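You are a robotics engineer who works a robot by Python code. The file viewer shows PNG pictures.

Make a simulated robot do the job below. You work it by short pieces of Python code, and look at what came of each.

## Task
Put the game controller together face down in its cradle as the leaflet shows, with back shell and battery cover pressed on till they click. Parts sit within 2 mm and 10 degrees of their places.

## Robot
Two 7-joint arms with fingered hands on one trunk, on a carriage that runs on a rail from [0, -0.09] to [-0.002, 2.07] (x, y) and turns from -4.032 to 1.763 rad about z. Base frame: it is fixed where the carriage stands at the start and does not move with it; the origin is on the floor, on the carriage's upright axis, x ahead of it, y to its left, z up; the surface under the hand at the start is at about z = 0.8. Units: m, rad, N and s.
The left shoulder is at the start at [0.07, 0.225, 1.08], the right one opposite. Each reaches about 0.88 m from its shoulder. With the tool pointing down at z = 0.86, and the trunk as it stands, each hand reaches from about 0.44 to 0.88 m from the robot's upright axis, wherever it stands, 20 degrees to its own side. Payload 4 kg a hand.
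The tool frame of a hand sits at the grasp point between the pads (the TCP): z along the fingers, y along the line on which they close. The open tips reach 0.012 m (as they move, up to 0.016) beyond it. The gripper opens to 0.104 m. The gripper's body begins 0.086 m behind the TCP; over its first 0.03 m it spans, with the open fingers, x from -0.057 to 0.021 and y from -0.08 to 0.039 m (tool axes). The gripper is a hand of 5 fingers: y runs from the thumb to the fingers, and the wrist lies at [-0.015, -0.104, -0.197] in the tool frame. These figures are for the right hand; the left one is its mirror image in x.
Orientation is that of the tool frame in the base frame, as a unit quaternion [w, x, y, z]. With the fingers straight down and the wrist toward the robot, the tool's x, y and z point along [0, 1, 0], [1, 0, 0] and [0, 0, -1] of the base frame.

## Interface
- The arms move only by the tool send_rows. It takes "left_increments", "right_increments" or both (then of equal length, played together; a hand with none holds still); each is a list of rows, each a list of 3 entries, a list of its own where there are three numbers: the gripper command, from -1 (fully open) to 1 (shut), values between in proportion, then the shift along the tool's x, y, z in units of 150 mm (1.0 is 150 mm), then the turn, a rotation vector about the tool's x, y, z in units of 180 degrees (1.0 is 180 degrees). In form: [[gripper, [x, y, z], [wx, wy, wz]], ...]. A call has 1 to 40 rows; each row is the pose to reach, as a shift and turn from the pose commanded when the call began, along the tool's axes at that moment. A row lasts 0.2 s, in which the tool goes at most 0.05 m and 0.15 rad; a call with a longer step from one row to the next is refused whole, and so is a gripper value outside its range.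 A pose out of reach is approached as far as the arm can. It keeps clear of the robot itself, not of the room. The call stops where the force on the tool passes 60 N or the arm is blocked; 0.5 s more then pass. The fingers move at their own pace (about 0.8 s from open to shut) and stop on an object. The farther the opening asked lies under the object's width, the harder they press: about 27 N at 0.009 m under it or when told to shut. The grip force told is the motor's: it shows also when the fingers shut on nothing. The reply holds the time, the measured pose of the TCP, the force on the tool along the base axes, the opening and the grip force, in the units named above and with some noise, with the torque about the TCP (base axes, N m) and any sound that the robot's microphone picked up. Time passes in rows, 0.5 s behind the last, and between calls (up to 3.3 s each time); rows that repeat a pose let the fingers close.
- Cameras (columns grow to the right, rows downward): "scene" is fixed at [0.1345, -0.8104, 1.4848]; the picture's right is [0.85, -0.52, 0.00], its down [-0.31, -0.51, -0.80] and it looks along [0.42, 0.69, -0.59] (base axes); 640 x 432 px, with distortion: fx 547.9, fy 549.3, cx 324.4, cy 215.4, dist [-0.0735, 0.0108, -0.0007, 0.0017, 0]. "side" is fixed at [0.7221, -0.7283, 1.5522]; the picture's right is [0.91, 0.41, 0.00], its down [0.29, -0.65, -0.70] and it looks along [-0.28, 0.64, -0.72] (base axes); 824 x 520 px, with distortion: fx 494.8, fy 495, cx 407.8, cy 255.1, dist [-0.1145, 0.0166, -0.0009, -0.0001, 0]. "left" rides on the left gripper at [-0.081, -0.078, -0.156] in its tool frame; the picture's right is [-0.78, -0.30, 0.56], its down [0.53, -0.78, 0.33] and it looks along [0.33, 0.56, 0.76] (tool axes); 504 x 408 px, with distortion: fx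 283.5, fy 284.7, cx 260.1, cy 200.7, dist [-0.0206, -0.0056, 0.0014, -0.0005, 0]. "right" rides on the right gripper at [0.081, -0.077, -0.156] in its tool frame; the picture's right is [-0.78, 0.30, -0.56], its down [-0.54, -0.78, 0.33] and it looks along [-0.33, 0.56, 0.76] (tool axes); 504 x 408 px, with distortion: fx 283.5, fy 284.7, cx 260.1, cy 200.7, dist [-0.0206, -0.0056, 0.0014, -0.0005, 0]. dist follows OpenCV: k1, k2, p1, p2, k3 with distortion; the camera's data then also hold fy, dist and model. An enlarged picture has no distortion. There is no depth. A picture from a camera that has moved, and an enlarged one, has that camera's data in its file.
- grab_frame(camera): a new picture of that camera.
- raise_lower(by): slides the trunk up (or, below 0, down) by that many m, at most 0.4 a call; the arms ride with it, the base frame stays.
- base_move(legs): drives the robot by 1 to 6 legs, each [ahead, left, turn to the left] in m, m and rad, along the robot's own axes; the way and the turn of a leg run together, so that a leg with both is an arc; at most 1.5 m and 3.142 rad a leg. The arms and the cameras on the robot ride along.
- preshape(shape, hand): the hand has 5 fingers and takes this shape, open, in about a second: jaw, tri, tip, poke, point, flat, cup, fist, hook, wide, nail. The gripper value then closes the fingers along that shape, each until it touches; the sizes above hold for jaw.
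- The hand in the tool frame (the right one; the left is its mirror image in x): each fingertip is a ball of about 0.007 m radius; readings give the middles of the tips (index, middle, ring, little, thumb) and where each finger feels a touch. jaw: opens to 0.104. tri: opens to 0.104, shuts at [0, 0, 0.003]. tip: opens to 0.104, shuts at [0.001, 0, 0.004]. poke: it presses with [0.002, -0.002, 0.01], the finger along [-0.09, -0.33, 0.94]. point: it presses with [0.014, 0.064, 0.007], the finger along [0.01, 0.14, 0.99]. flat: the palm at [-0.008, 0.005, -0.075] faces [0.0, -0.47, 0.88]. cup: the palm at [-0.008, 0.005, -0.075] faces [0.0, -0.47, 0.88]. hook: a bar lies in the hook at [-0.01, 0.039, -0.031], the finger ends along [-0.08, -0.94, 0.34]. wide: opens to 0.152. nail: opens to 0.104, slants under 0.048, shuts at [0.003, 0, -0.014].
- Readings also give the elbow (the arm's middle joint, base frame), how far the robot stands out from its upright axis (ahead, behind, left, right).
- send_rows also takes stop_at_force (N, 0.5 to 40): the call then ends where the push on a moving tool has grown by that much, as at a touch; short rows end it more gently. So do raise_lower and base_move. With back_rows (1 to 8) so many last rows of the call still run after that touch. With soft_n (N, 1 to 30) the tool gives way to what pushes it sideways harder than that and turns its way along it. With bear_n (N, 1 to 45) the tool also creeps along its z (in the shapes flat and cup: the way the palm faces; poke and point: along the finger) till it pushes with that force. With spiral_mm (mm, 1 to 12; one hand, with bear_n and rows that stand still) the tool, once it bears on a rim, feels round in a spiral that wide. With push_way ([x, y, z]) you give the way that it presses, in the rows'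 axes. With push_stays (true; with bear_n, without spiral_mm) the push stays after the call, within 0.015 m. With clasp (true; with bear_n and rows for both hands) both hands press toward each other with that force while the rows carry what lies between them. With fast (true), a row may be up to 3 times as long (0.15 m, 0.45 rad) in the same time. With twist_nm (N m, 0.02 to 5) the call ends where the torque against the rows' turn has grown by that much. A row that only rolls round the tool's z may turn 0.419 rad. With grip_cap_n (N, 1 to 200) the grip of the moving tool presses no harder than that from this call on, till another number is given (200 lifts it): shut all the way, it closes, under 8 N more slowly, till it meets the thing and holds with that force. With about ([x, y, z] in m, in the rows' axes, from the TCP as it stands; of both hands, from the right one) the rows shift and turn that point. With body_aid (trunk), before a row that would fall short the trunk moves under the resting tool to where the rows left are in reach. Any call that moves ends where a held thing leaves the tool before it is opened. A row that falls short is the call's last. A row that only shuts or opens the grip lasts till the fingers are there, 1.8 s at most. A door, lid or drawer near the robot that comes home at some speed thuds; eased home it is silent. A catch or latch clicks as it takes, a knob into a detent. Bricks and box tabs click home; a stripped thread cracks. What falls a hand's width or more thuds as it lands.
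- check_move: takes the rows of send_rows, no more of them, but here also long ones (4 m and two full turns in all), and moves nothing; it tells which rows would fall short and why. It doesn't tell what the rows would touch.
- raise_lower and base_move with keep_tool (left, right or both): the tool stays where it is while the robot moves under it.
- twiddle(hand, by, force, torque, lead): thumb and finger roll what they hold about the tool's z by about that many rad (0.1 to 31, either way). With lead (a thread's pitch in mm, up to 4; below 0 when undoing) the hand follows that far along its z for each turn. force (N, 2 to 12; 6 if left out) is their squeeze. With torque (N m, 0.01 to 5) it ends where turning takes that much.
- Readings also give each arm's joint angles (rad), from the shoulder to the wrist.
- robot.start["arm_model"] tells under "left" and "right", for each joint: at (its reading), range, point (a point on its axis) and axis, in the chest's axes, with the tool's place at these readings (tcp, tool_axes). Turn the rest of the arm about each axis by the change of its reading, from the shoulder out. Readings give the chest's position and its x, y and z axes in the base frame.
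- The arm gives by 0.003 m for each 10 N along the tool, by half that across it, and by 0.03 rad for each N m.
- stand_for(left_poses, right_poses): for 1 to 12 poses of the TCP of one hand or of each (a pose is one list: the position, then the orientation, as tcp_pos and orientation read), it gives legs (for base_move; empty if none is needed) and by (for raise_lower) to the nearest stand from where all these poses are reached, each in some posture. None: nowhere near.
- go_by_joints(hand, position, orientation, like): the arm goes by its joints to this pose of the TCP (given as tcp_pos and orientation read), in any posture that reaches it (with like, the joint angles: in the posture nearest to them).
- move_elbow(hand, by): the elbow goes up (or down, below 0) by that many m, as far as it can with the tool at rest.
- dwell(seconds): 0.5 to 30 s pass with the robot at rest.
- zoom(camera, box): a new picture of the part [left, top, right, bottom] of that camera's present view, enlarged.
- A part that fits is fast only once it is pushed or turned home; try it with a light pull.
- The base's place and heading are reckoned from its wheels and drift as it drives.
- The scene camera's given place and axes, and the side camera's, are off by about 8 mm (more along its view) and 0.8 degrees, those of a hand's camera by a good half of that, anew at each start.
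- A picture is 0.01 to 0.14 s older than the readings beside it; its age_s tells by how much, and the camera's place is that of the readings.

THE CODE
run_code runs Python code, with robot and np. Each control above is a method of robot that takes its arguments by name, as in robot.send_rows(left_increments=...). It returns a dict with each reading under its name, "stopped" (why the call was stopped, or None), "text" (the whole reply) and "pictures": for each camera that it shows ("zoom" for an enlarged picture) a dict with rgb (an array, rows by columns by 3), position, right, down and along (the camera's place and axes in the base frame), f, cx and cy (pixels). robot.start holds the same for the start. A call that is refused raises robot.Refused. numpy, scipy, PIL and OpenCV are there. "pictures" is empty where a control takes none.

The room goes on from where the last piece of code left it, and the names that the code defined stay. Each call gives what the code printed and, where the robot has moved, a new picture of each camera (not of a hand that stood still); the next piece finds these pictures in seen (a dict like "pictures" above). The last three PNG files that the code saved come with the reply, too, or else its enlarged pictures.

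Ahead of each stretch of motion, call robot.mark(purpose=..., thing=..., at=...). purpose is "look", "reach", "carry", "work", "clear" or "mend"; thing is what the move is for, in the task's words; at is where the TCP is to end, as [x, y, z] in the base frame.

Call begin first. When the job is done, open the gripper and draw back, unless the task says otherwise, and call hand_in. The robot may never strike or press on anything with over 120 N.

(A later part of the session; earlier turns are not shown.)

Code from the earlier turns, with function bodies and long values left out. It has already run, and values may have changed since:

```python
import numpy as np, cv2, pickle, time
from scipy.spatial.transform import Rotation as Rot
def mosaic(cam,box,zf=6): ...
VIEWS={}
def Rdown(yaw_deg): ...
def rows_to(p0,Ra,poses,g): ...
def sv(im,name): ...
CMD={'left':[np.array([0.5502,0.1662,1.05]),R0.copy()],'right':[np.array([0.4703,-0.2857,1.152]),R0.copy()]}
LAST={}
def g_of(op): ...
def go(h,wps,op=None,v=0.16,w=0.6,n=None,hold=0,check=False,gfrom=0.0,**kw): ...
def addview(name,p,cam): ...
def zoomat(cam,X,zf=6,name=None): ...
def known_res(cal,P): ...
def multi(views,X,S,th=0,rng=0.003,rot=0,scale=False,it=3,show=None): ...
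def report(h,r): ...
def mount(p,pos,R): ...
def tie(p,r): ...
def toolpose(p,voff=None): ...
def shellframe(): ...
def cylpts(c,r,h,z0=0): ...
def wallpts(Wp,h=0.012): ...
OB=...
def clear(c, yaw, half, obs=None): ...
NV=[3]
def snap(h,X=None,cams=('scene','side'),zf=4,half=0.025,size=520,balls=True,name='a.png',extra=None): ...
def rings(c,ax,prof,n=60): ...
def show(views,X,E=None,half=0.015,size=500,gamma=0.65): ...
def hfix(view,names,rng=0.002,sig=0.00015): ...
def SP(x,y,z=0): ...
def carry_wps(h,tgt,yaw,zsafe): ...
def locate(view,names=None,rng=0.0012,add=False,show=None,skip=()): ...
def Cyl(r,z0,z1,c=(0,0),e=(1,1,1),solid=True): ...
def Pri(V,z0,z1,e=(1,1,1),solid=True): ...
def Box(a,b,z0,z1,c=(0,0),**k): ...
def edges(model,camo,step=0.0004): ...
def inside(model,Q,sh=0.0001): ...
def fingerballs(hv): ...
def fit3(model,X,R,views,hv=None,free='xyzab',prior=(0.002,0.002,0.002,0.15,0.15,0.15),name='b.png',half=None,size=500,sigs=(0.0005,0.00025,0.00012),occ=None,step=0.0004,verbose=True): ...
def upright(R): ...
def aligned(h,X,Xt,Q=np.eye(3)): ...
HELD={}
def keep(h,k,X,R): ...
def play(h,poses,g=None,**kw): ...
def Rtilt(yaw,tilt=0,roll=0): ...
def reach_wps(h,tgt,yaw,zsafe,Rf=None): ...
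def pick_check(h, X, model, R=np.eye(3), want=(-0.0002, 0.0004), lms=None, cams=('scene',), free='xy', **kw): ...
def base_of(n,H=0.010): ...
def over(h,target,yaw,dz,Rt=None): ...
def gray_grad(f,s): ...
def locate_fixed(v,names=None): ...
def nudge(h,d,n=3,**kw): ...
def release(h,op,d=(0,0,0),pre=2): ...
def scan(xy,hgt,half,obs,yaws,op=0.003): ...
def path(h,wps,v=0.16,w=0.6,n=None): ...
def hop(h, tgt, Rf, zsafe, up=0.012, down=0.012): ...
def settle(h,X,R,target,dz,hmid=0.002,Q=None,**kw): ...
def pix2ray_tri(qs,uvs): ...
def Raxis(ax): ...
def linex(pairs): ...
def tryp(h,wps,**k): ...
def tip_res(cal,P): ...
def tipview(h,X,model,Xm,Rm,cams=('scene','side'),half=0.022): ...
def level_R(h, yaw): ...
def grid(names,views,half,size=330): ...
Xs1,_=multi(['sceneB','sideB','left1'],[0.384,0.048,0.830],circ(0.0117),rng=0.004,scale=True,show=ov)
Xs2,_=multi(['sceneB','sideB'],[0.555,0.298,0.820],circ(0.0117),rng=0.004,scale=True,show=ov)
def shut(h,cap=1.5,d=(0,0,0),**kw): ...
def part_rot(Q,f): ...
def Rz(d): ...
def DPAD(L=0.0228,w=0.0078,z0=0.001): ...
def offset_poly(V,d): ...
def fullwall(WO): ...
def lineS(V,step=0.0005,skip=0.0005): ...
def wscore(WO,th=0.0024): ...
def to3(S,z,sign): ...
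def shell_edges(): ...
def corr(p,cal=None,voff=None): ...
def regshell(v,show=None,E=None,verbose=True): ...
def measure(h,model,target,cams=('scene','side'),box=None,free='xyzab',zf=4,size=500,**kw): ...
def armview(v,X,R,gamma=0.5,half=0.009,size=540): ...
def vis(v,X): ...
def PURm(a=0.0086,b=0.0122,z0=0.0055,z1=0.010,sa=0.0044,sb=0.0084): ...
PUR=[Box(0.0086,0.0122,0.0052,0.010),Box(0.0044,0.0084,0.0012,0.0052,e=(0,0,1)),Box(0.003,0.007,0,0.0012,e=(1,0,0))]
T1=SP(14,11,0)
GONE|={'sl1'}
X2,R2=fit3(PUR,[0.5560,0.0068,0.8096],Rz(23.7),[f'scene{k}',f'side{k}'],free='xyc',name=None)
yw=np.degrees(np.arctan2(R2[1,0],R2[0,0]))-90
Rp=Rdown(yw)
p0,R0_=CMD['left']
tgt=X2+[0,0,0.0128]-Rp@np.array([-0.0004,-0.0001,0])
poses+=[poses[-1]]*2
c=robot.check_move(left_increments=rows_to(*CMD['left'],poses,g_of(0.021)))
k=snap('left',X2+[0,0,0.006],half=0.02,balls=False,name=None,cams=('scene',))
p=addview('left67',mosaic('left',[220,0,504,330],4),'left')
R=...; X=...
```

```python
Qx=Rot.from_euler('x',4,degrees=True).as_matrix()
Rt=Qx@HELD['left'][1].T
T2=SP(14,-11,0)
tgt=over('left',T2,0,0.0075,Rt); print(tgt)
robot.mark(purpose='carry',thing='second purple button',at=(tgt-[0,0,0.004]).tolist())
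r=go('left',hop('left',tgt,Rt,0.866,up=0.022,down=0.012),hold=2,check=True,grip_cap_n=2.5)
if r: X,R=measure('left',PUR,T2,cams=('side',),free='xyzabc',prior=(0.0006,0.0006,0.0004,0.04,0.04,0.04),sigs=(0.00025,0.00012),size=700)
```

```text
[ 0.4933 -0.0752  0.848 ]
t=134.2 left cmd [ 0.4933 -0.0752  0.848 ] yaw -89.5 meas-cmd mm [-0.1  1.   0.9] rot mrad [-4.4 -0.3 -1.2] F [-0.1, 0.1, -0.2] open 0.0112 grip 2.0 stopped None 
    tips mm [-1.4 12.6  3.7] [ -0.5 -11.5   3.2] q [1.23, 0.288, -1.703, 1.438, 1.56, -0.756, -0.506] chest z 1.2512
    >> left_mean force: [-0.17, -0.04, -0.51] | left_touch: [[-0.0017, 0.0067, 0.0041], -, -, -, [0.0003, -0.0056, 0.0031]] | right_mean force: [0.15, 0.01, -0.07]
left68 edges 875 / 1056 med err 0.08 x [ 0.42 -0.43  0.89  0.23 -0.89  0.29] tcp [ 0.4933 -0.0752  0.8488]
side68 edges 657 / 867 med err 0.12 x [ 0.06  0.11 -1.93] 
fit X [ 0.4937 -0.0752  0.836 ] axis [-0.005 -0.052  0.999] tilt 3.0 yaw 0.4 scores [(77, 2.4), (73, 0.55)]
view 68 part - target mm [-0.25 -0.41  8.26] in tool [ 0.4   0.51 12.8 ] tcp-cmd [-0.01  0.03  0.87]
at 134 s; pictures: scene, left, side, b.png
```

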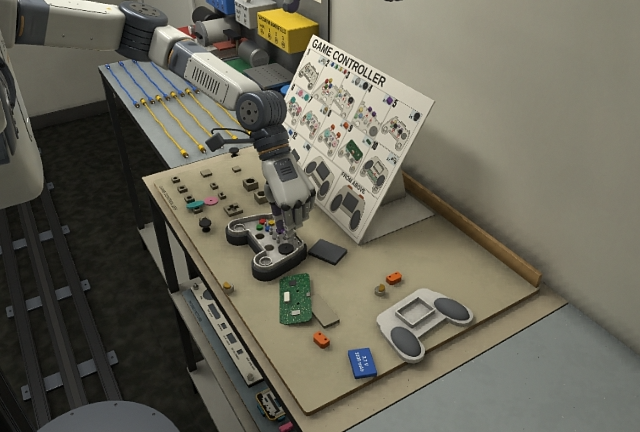

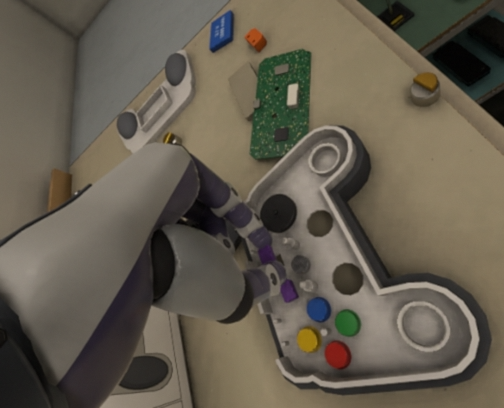

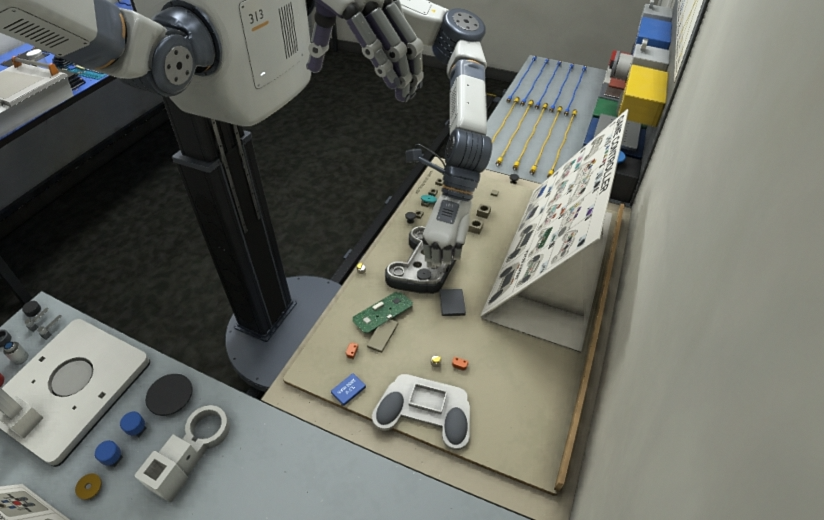

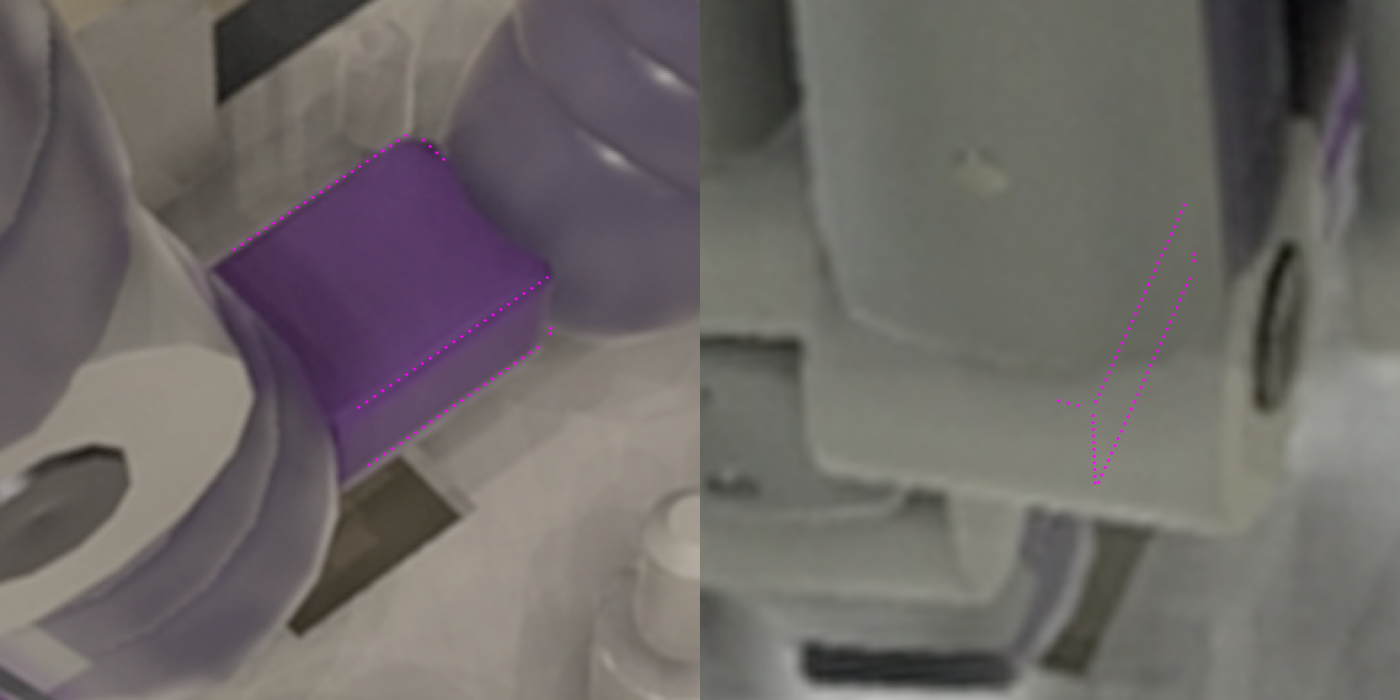

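```python
r=settle('left',X,R,T2+[0,0.0001,0],0.0026,Q=np.eye(3))
X,R=measure('left',PUR,T2,cams=('scene',),free='xyzabc',prior=(0.0005,0.0005,0.0003,0.03,0.03,0.03),sigs=(0.00025,0.00012),size=700)
```

```text
t=135.5 left cmd [ 0.4935 -0.0746  0.8423] yaw -89.5 meas-cmd mm [-0.2  0.5  1.6] rot mrad [-4.4 -0.3 -1.2] F [0.7, -0.9, 2.1] open 0.0113 grip 2.6 stopped None 
    tips mm [-1.4 12.6  3.7] [ -0.5 -11.5   3.2] q [1.223, 0.286, -1.703, 1.429, 1.559, -0.752, -0.513] chest z 1.2512
    >> left_touch: [[-0.0011, 0.0074, 0.0044], -, -, -, [-0.0017, -0.0099, 0.0073]]
left69 edges 880 / 1052 med err 0.08 x [ 0.77 -0.47  0.21  0.12 -0.56  0.7 ] tcp [ 0.4934 -0.0748  0.8446]
scene69 edges 844 / 1058 med err 0.10 x [ 0.04  0.07 -0.47] 
fit X [ 0.4937 -0.075   0.8317] axis [-0.    -0.049  0.999] tilt 2.8 yaw 1.5 scores [(77, 2.47), (49, 2.03)]
view 69 part - target mm [-0.23 -0.2   4.  ] in tool [ 0.32  0.69 12.84] tcp-cmd [-0.18 -0.19  2.3 ]
at 136 s; pictures: scene, left, side, b.png
```

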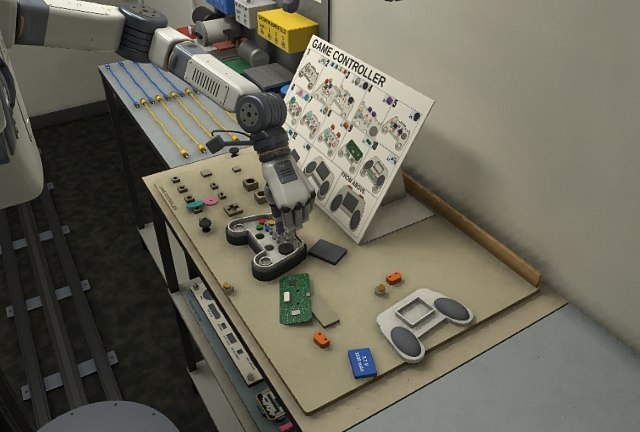

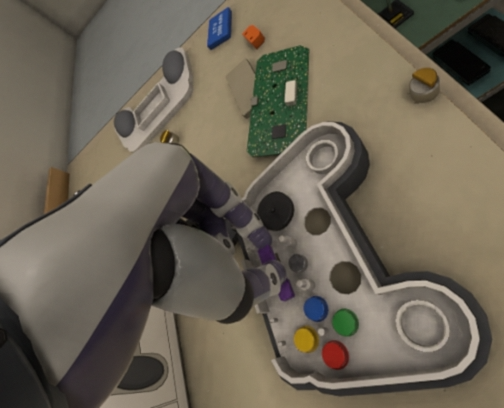

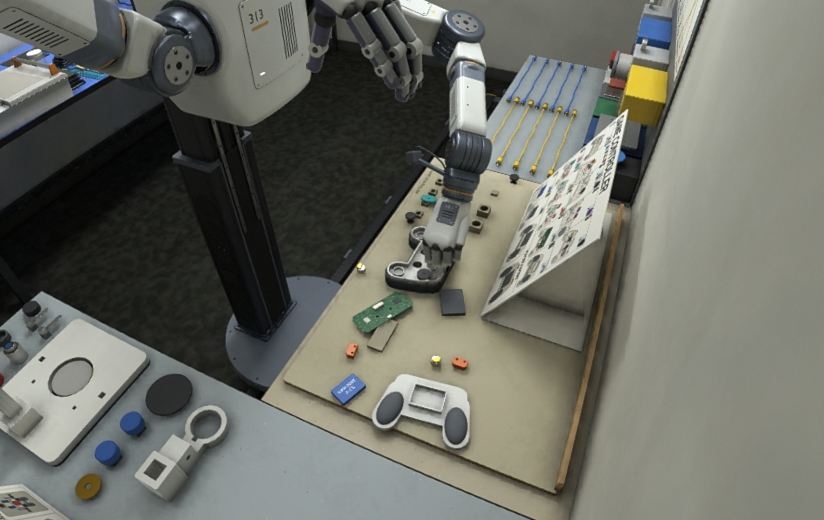

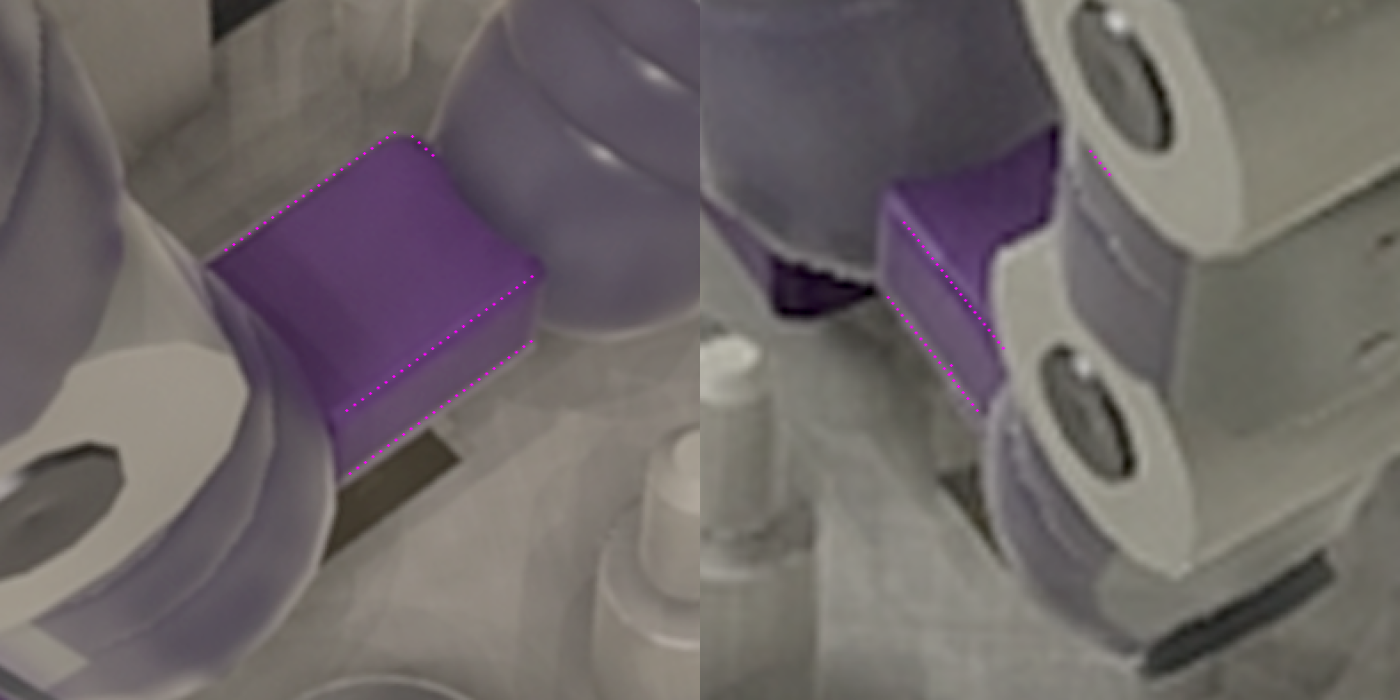

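```python
r=release('left',0.015,(0.1,0.1,1.4),pre=3)
k=NV[0]; NV[0]+=1; hv=f'left{k}'
p=addview(hv,mosaic('left',[170,60,470,408],4),'left'); tie(p,r); regshell(hv)
zoomat('side',T2,6,f'side{k}'); zoomat('scene',T2,6,f'scene{k}')
Xs,Rs=fit3(PUR[:1],T2-[0,0,0.0052],np.eye(3),[hv],hv=hv,free='xyc',name=None); print((Xs-T2)*1e3)
P,_=edges(PUR[:1],np.array([1.,0,0]),0.0008)
sv(show([hv,f'scene{k}'],T2+[0,0.008,0.003],np.vstack([Xs+P@Rs.T,T1-[0,0,0.0052]+P]),half=0.024,size=700),'a.png')
```

```text
t=136.9 left cmd [ 0.4936 -0.0745  0.8437] yaw -89.5 meas-cmd mm [-0.4  0.4  0.3] rot mrad [-4.4 -0.3 -1.2] F [0.0, 0.1, 0.4] open 0.0139 grip 0.0 stopped None 
    tips mm [-0.9 13.7  4.8] [  0.  -13.5   2. ] q [1.223, 0.288, -1.703, 1.431, 1.559, -0.752, -0.513] chest z 1.2512
    >> left_mean force: [-0.19, -0.3, 0.67] | left_touch: [-, -, -, -, [-0.0029, -0.0152, 0.0113]] | right_mean force: [0.01, 0.16, -0.3]
left70 edges 884 / 1051 med err 0.08 x [ 0.9  -0.45  0.26  0.16 -0.63  0.73] tcp [ 0.4933 -0.0748  0.8447]
fit X [ 0.4954 -0.0758  0.8226] axis [0. 0. 1.] tilt 0.0 yaw -0.2 scores [(115, 2.05)]
[ 1.4496 -1.0675 -5.2   ]
at 137 s; pictures: scene, side, a.png
```

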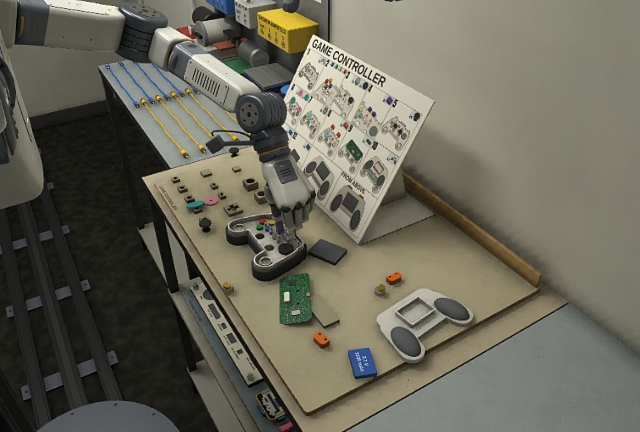

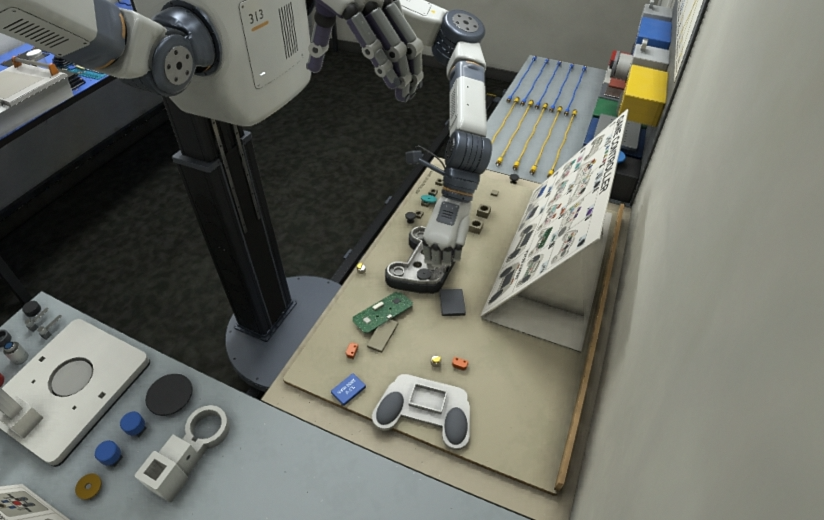

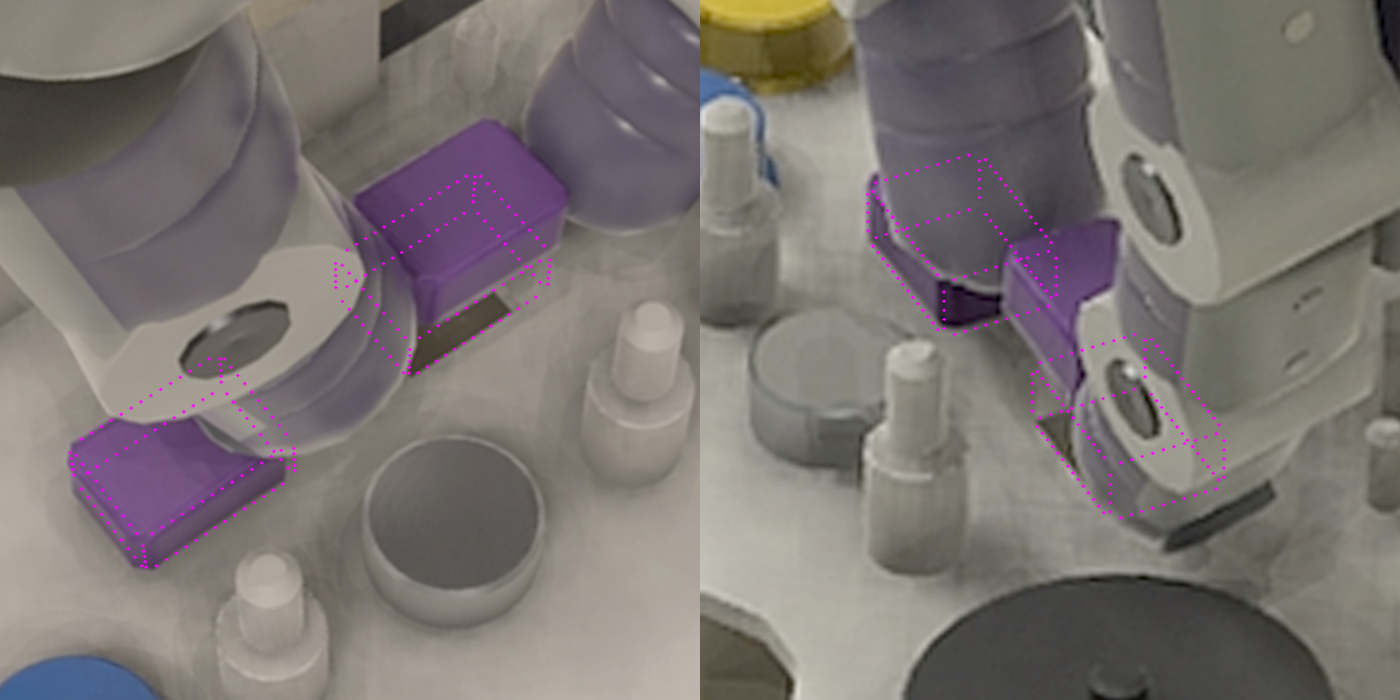

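```python
best=[]
for dz in (0.004,0.002,0.0):
    Xs,Rs=fit3(PUR,T2+[0,0,dz],np.eye(3),[hv,f'scene{k}'],hv=hv,free='xyzabc',prior=(0.002,0.002,0.002,0.15,0.15,0.1),name=f'b{int(dz*1e3)}.png',size=600); print((Xs-T2)*1e3)
```

```text
fit X [ 0.4941 -0.0745  0.8322] axis [-0.066 -0.103  0.992] tilt 7.0 yaw 2.3 scores [(120, 2.11), (86, 2.21)]
[0.1438 0.2726 4.4367]
fit X [ 0.494  -0.0744  0.8323] axis [-0.061 -0.109  0.992] tilt 7.2 yaw 2.2 scores [(118, 2.2), (94, 2.08)]
[0.0466 0.3339 4.5426]
fit X [ 0.4931 -0.0732  0.8269] axis [ 0.037 -0.11   0.993] tilt 6.7 yaw 1.9 scores [(137, 2.07), (113, 1.98)]
[-0.8557  1.5277 -0.8605]
at 137 s; pictures: b4.png, b2.png, b0.png
```

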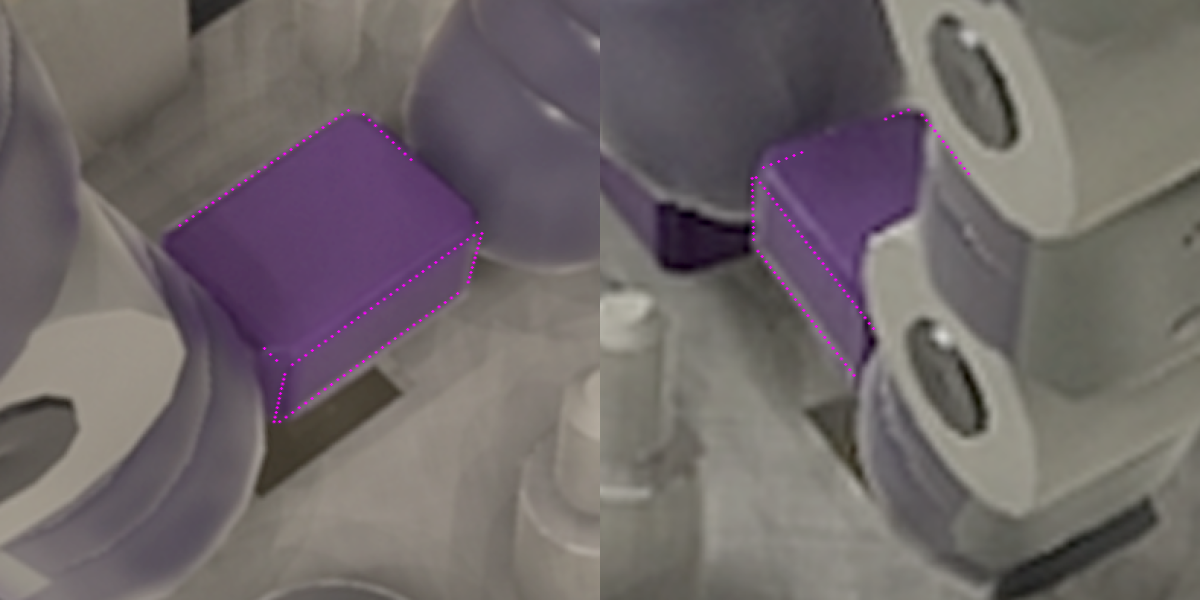

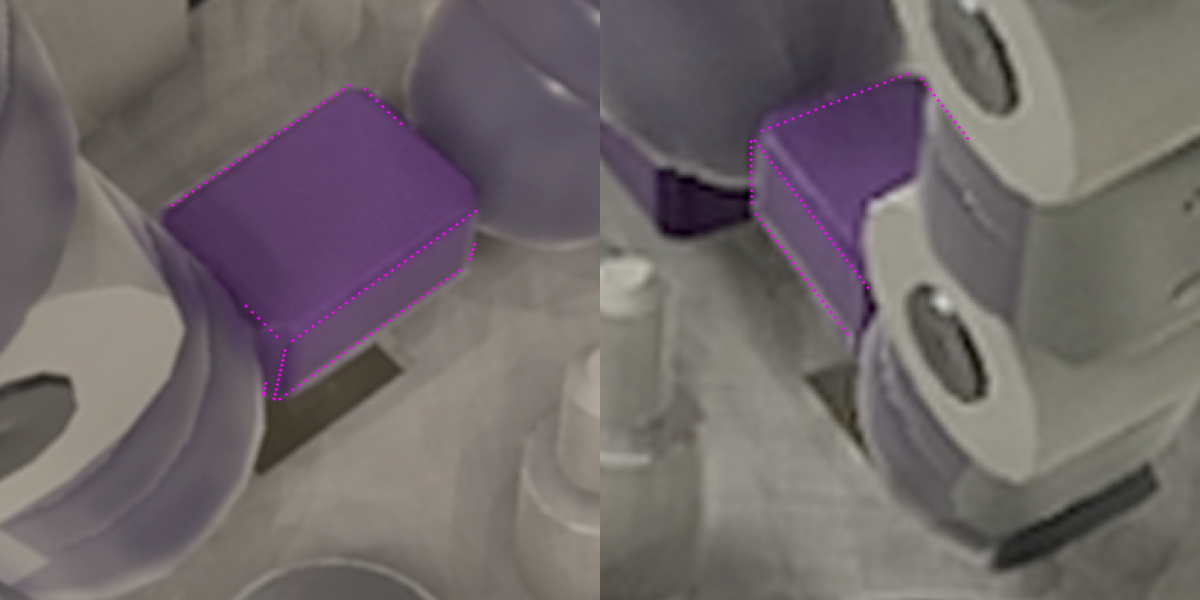

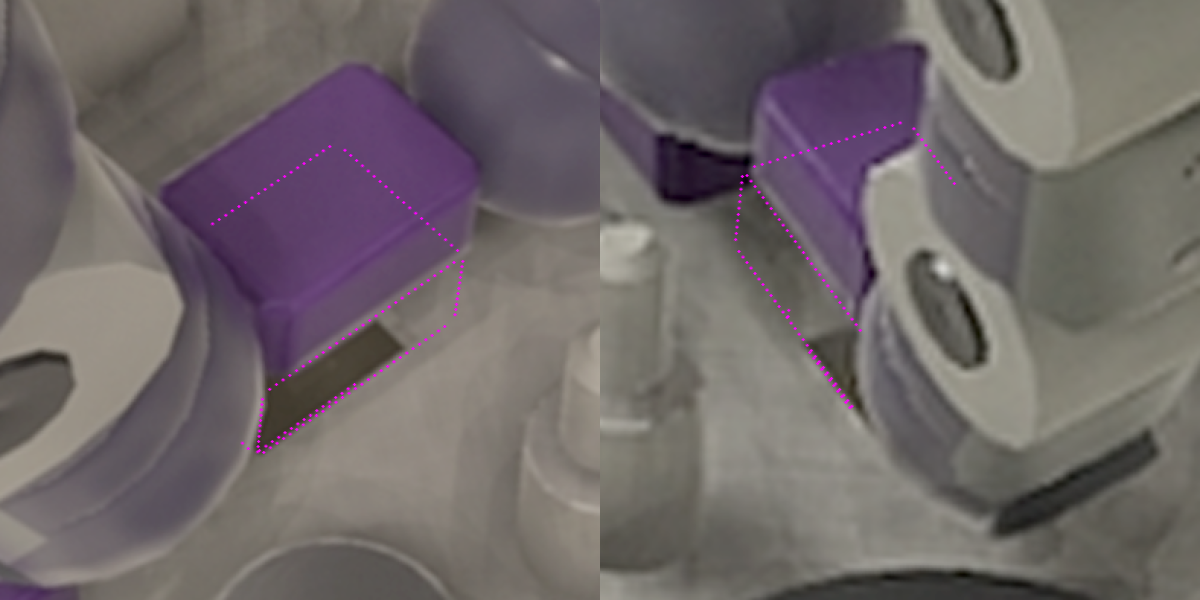

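```python
r=release('left',0.019,(0.1,0.2,0.2),pre=1)
k=NV[0]; NV[0]+=1; hv=f'left{k}'
p=addview(hv,mosaic('left',[170,60,470,408],4),'left'); tie(p,r); regshell(hv)
zoomat('scene',T2,6,f'scene{k}')
Xs,Rs=fit3(PUR[:1],T2-[0,0,0.0052],np.eye(3),[hv],hv=hv,free='xyc',name=None); print((Xs-T2)*1e3)
sv(show([hv,f'scene{k}'],T2+[0,0.008,0.003],np.vstack([Xs+P@Rs.T,T1-[0,0,0.0052]+P]),half=0.024,size=700),'a.png')
```

```text
t=138.4 left cmd [ 0.4937 -0.0743  0.8439] yaw -89.5 meas-cmd mm [-0.5  0.3 -0.1] rot mrad [-4.4 -0.3 -1.2] F [-0.6, 0.1, 0.0] open 0.0185 grip 0.0 stopped None 
    tips mm [ 0.  15.6  4.2] [  0.4 -16.2   3. ] q [1.223, 0.288, -1.703, 1.429, 1.559, -0.752, -0.513] chest z 1.2512
left71 edges 869 / 1040 med err 0.08 x [ 0.62 -0.1   0.7   0.01 -0.76  0.81] tcp [ 0.4933 -0.0748  0.8446]
fit X [ 0.4941 -0.0747  0.8226] axis [0. 0. 1.] tilt 0.0 yaw 0.3 scores [(137, 2.37)]
[ 0.188   0.0837 -5.2   ]
at 138 s; pictures: scene, left, side, a.png
```

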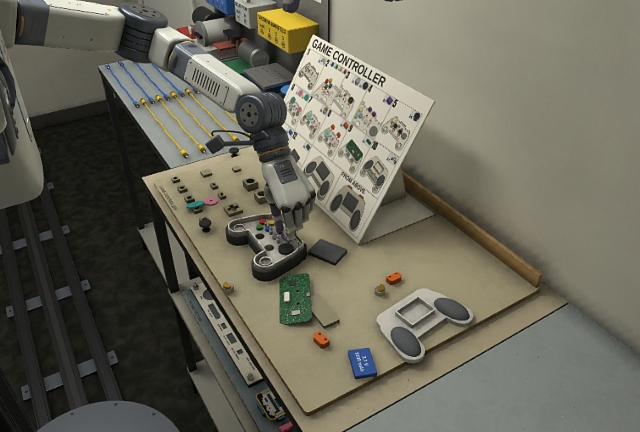

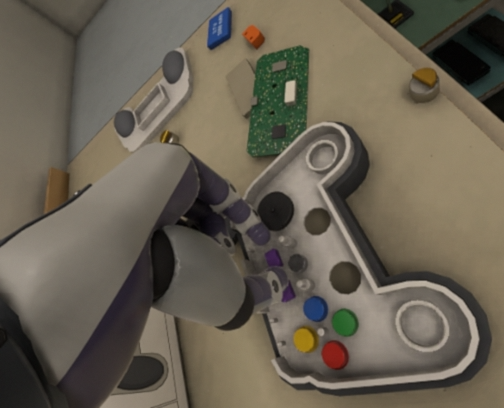

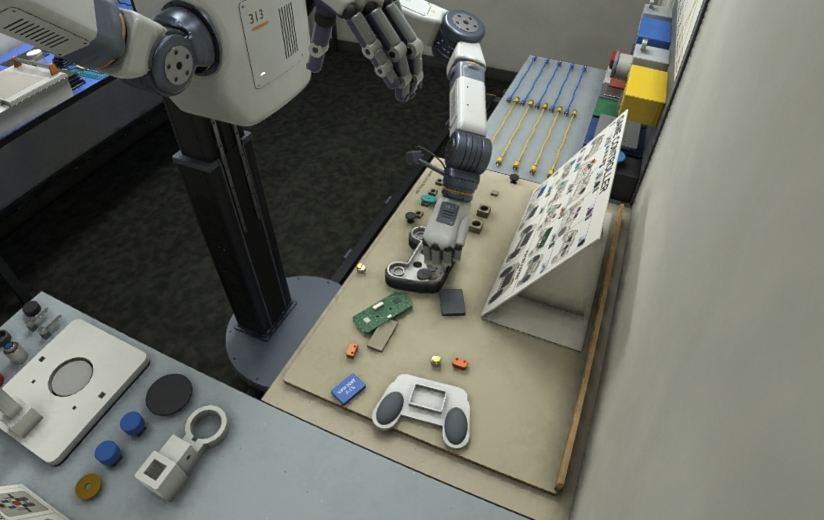

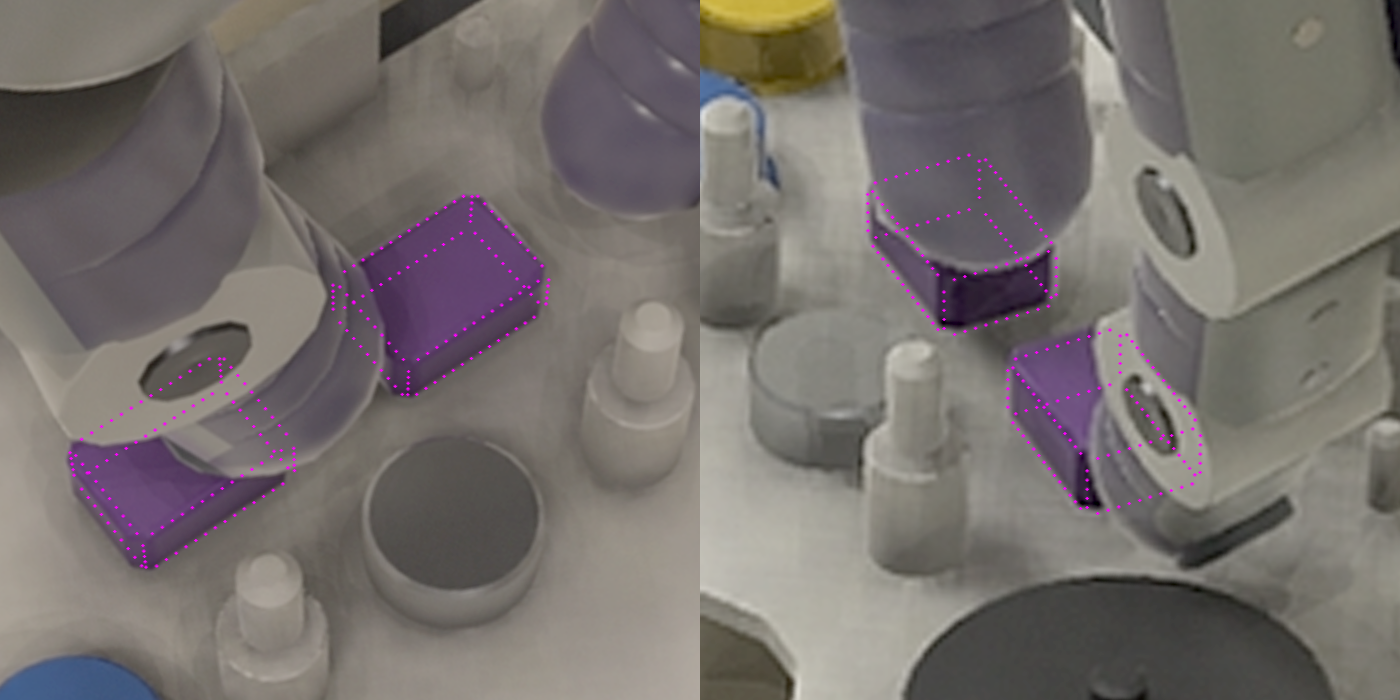

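```python
GONE|={'sl2'}; OB['p2']=OB['p1']-[0,0.022,0]
STK=[Cyl(0.012,0.0145,0.0195),Cyl(0.0043,0.004,0.0145,e=(1,0,1)),Cyl(0.0085,0,0.004)]
print([(v,round(vis(v,Xs1)[1],1)) for v in VIEWS if vis(v,Xs1)[0] and v.startswith('left')])
print([(v,round(vis(v,Xs2)[1],1)) for v in VIEWS if vis(v,Xs2)[0] and v.startswith('left')])
for c in ['scene','side']: zoomat(c,Xs1,6,f'{c}S1'); zoomat(c,Xs2,6,f'{c}S2')
XS1,_=fit3(STK,np.array(Xs1)-[0,0,0.0195],np.eye(3),['sceneS1','sideS1','sideB'],free='xyz',name='a.png')
XS2,_=fit3(STK,np.array(Xs2)-[0,0,0.0195],np.eye(3),['sceneB','sideB','left60m'],free='xyz',name='b.png')
print('hole1'); scan((-0.024,0.020),0.009,0.0176,OB,[-110,-100,-90,-80,-70,-60,-50])
OB2=dict(OB,s1=cylpts((-0.024,0.020),0.012,0.005))
print('hole2'); scan((-0.024,-0.020),0.009,0.0176,OB2,[-130,-120,-110,-100,-90,-80,-70,-60])
```

```text
[('left1', np.float64(3.7)), ('leftB', np.float64(3.9)), ('leftBx', np.float64(3.9))]
[('left1', np.float64(2.4)), ('left39', np.float64(3.8)), ('left40', np.float64(5.1)), ('left60m', np.float64(3.9))]
fit X [0.3817 0.0495 0.8108] axis [0. 0. 1.] tilt 0.0 yaw 0.0 scores [(547, 2.03), (531, 1.91), (531, 2.02)]
fit X [0.5548 0.3036 0.7996] axis [0. 0. 1.] tilt 0.0 yaw 0.0 scores [(577, 2.16), (551, 1.98), (552, 2.13)]
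hole1
   -110 -2.9 thb-green | open -2.9 thb-green
   -100 -2.2 thb-green | open -2.8 thb-green
   -90 -0.4 thb-green | open -1.0 thb-green
   -80 2.2 thb-green | open 2.0 thb-green
   -70 -0.1 thb-wallL | open 0.1 thb-wallL
   -60 -3.5 thb-wallL | open -3.6 thb-wallL
   -50 -6.2 thb-wallL | open -7.0 thb-wallL
hole2
   -130 -5.9 idx-wallR | open -6.6 idx-wallR
   -120 -3.0 idx-wallR | open -3.2 idx-wallR
   -110 0.5 idx-wallR | open 0.5 idx-wallR
   -100 3.9 idx-wallR | open 1.9 thb-s1
   -90 3.7 thb-s1 | open 1.3 thb-s1
   -80 1.3 idx-dpad | open 0.5 idx-dpad
   -70 -0.5 idx-dpad | open -2.0 idx-dpad
   -60 -3.5 thb-wallR | open -4.9 thb-wallR
at 138 s; pictures: a.png, b.png
```

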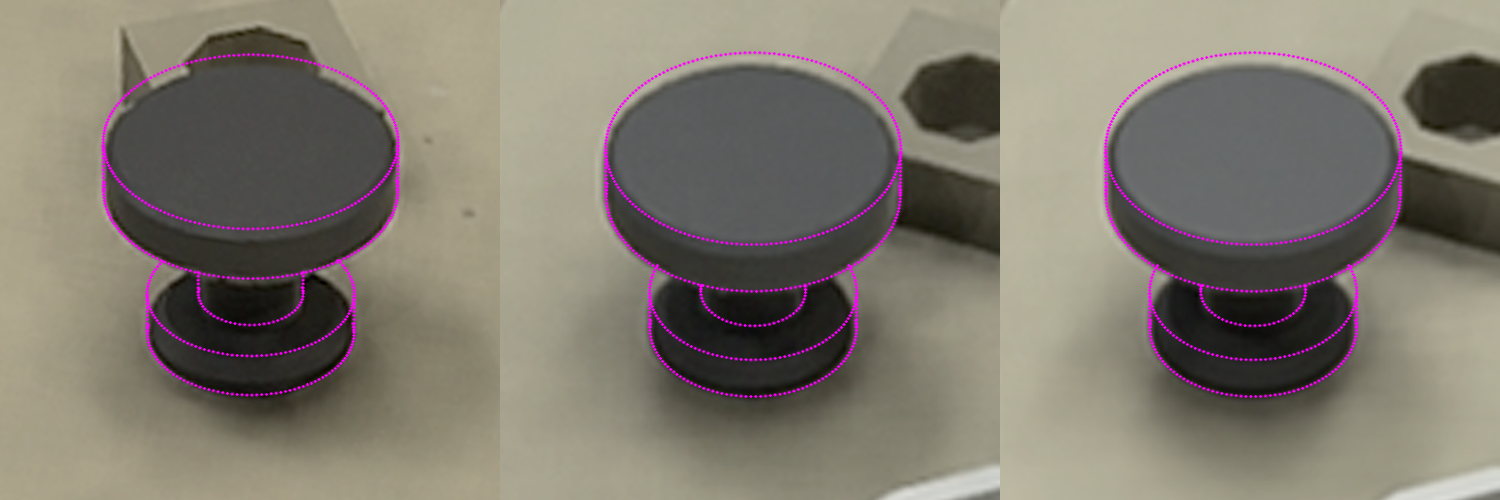

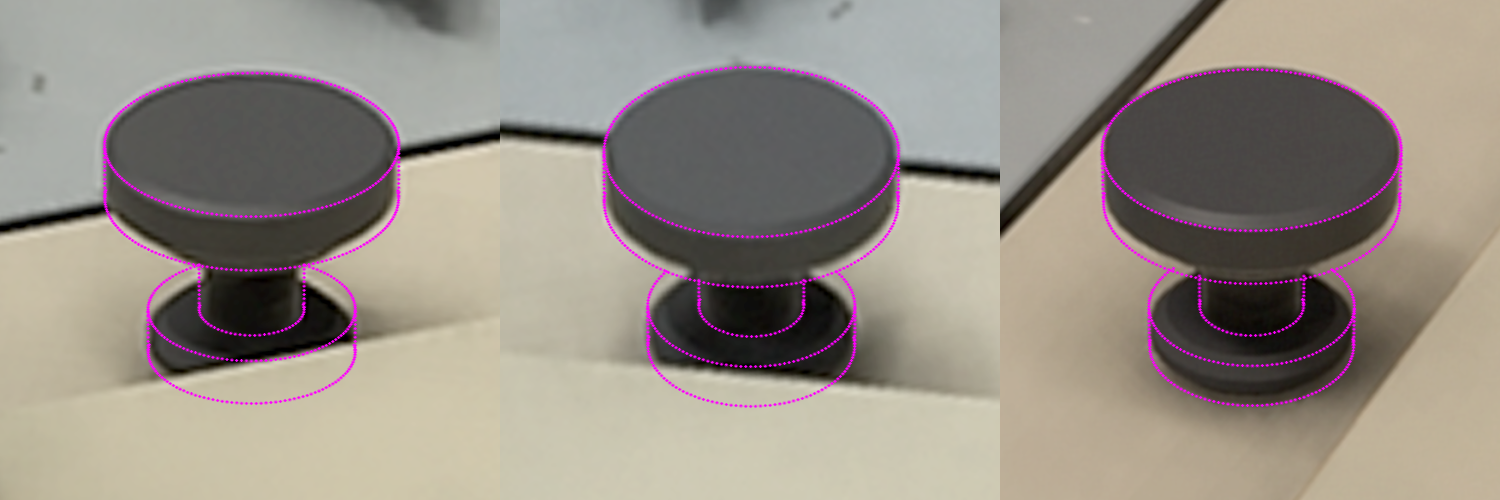

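```python
STK=[Cyl(0.0119,0.0154,0.0194),Cyl(0.0042,0.0037,0.0154,e=(1,0,1)),Cyl(0.0083,0.0012,0.0037)]
XS1,_=fit3(STK,[0.3817,0.0495,0.8097],np.eye(3),['sceneS1','sideS1','left1','leftB'],free='xyz',name='b.png',size=400)
XS2,_=fit3(STK,XS2,np.eye(3),['sceneB','sideB','left60m'],free='xyz',name=None)
Rp=Rdown(-50)
tgt=XS1+[0,0,0.0174+0.0036-0.0006]-Rp@np.array([-0.0004,-0.0001,0]); print(tgt)
robot.mark(purpose='reach',thing='first thumbstick',at=tgt.tolist())
r=go('left',hop('left',tgt,Rp,0.868,up=0.014,down=0.016),op=0.034,gfrom=0.25,hold=2,check=True)
if r: d=pick_check('left',XS1,STK,np.eye(3),want=(-0.0004,-0.0001),cams=('scene','side'),half=0.03)
```

```text
fit X [0.3817 0.0493 0.8098] axis [0. 0. 1.] tilt 0.0 yaw 0.0 scores [(540, 2.37), (525, 2.37), (290, 3.76), (408, 2.67)]
fit X [0.5547 0.3036 0.7997] axis [0. 0. 1.] tilt 0.0 yaw 0.0 scores [(563, 2.37), (545, 2.28), (547, 2.43)]
[0.3821 0.0494 0.8302]
t=141.5 left cmd [0.3821 0.0494 0.8302] yaw -50.0 meas-cmd mm [-0.6 -0.   1.1] rot mrad [-1.9 -0.7  2.3] F [0.5, -0.2, 0.2] open 0.0342 grip 0.1 stopped None 
    tips mm [ 0.7 23.6  4.3] [  0.3 -25.2   2. ] q [0.944, 0.771, -1.674, 2.147, 0.436, -0.88, 0.794] chest z 1.2518
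    >> left_mean force: [-0.1, -0.2, 0.31] | right_mean force: [-0.37, 0.13, 0.2]
fit X [0.3814 0.0497 0.8098] axis [0. 0. 1.] tilt 0.0 yaw 0.0 scores [(429, 2.33)]
view 72 part in tool mm [ 0.19 -0.6  21.41] seen-known [-0.3   0.47  0.  ] tcp [0.3817 0.0492 0.8312] shift mm [0.16 0.73 0.  ]
at 142 s; pictures: scene, left, side, b.png, a.png
```

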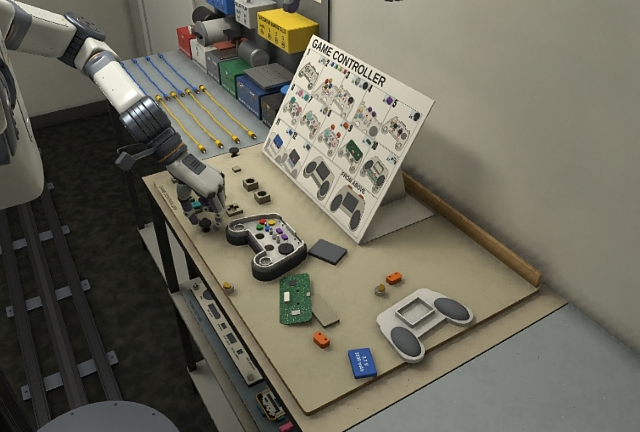

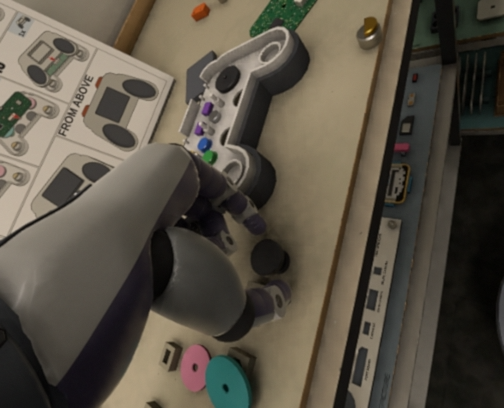

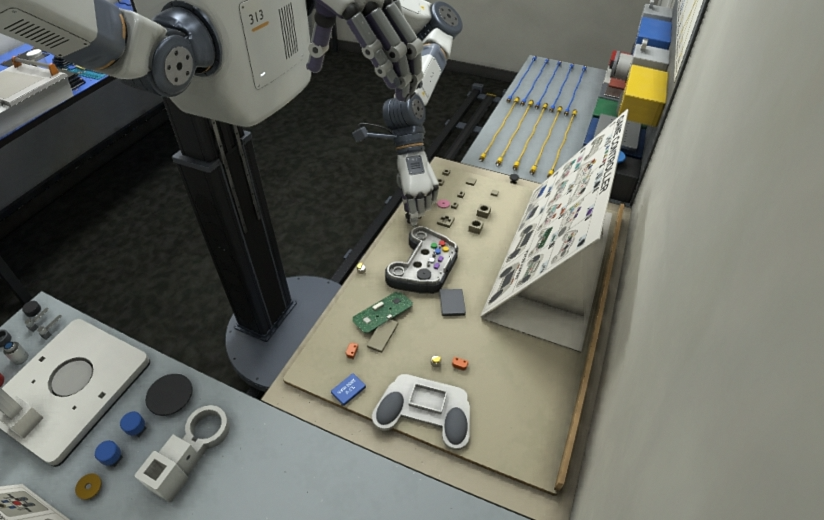

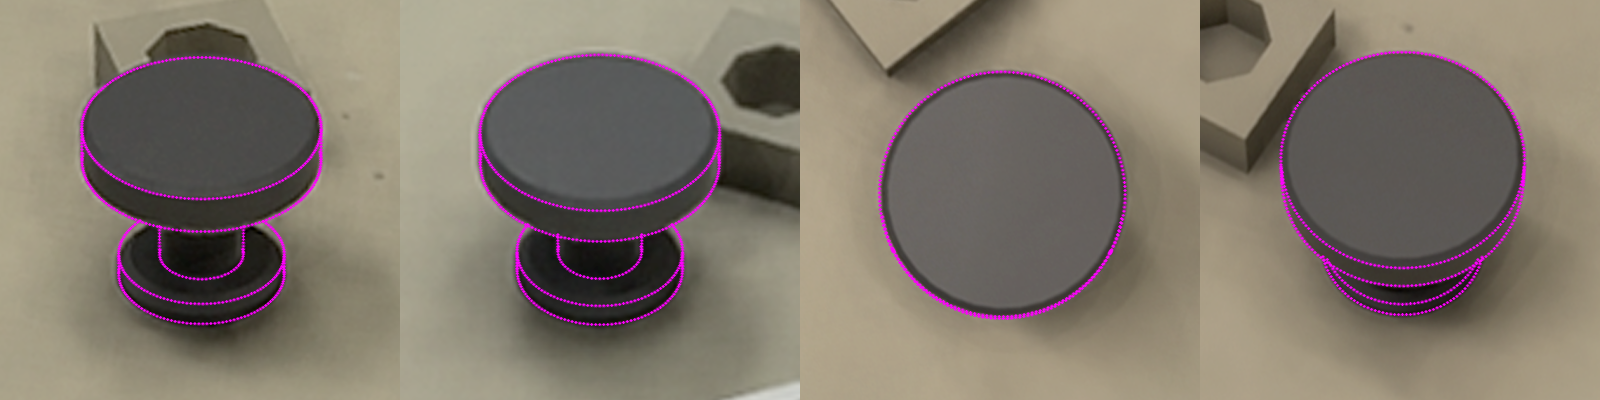

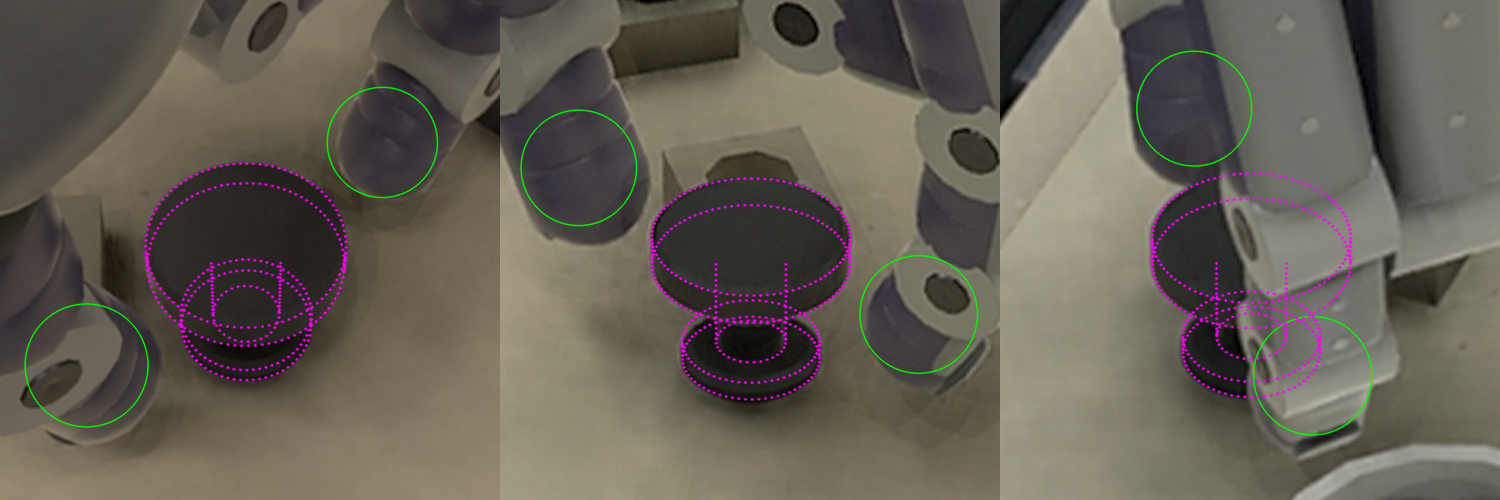

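```python
p=addview('left72m',mosaic('left',[140,310,290,408],5),'left'); tie(p,LAST['r'])
r=shut('left',1.5,np.array([0.0001,0.0005,-0.0002]))
k=snap('left',XS1+[0,0,0.012],half=0.025,balls=False,name=None)
X,R=fit3(STK,XS1,np.eye(3),[f'left{k}',f'scene{k}'],hv=f'left{k}',free='xyzab',size=600,prior=(0.001,0.001,0.0004,0.1,0.1,0.1)); keep('left',k,X,R); print(HELD['left'][0]*1e3)
```

```text
t=143.0 left cmd [0.3822 0.0499 0.83  ] yaw -50.0 meas-cmd mm [-0.   0.1  0.1] rot mrad [-1.9 -0.7  2.3] F [-0.2, 0.1, 0.0] open 0.0195 grip 1.6 stopped None 
    tips mm [ 0.1 16.1  3.9] [  0.  -19.9   3.3] q [0.946, 0.775, -1.674, 2.147, 0.438, -0.878, 0.792] chest z 1.2518
    >> left_mean force: [0.01, -0.12, -0.04] | left_touch: [[-0.0001, 0.0106, 0.0044], -, -, -, [-0.0005, -0.0117, 0.0029]] | right_mean force: [-0.15, -0.07, 0.27]
snap 73 tcp [0.3823 0.0499 0.8304]
fit X [0.3818 0.0497 0.8095] axis [-0.016  0.009  1.   ] tilt 1.1 yaw 0.0 scores [(342, 2.14), (461, 1.76)]
[-0.5944 -0.2433 20.8787]
at 143 s; pictures: scene, left, side, b.png
```

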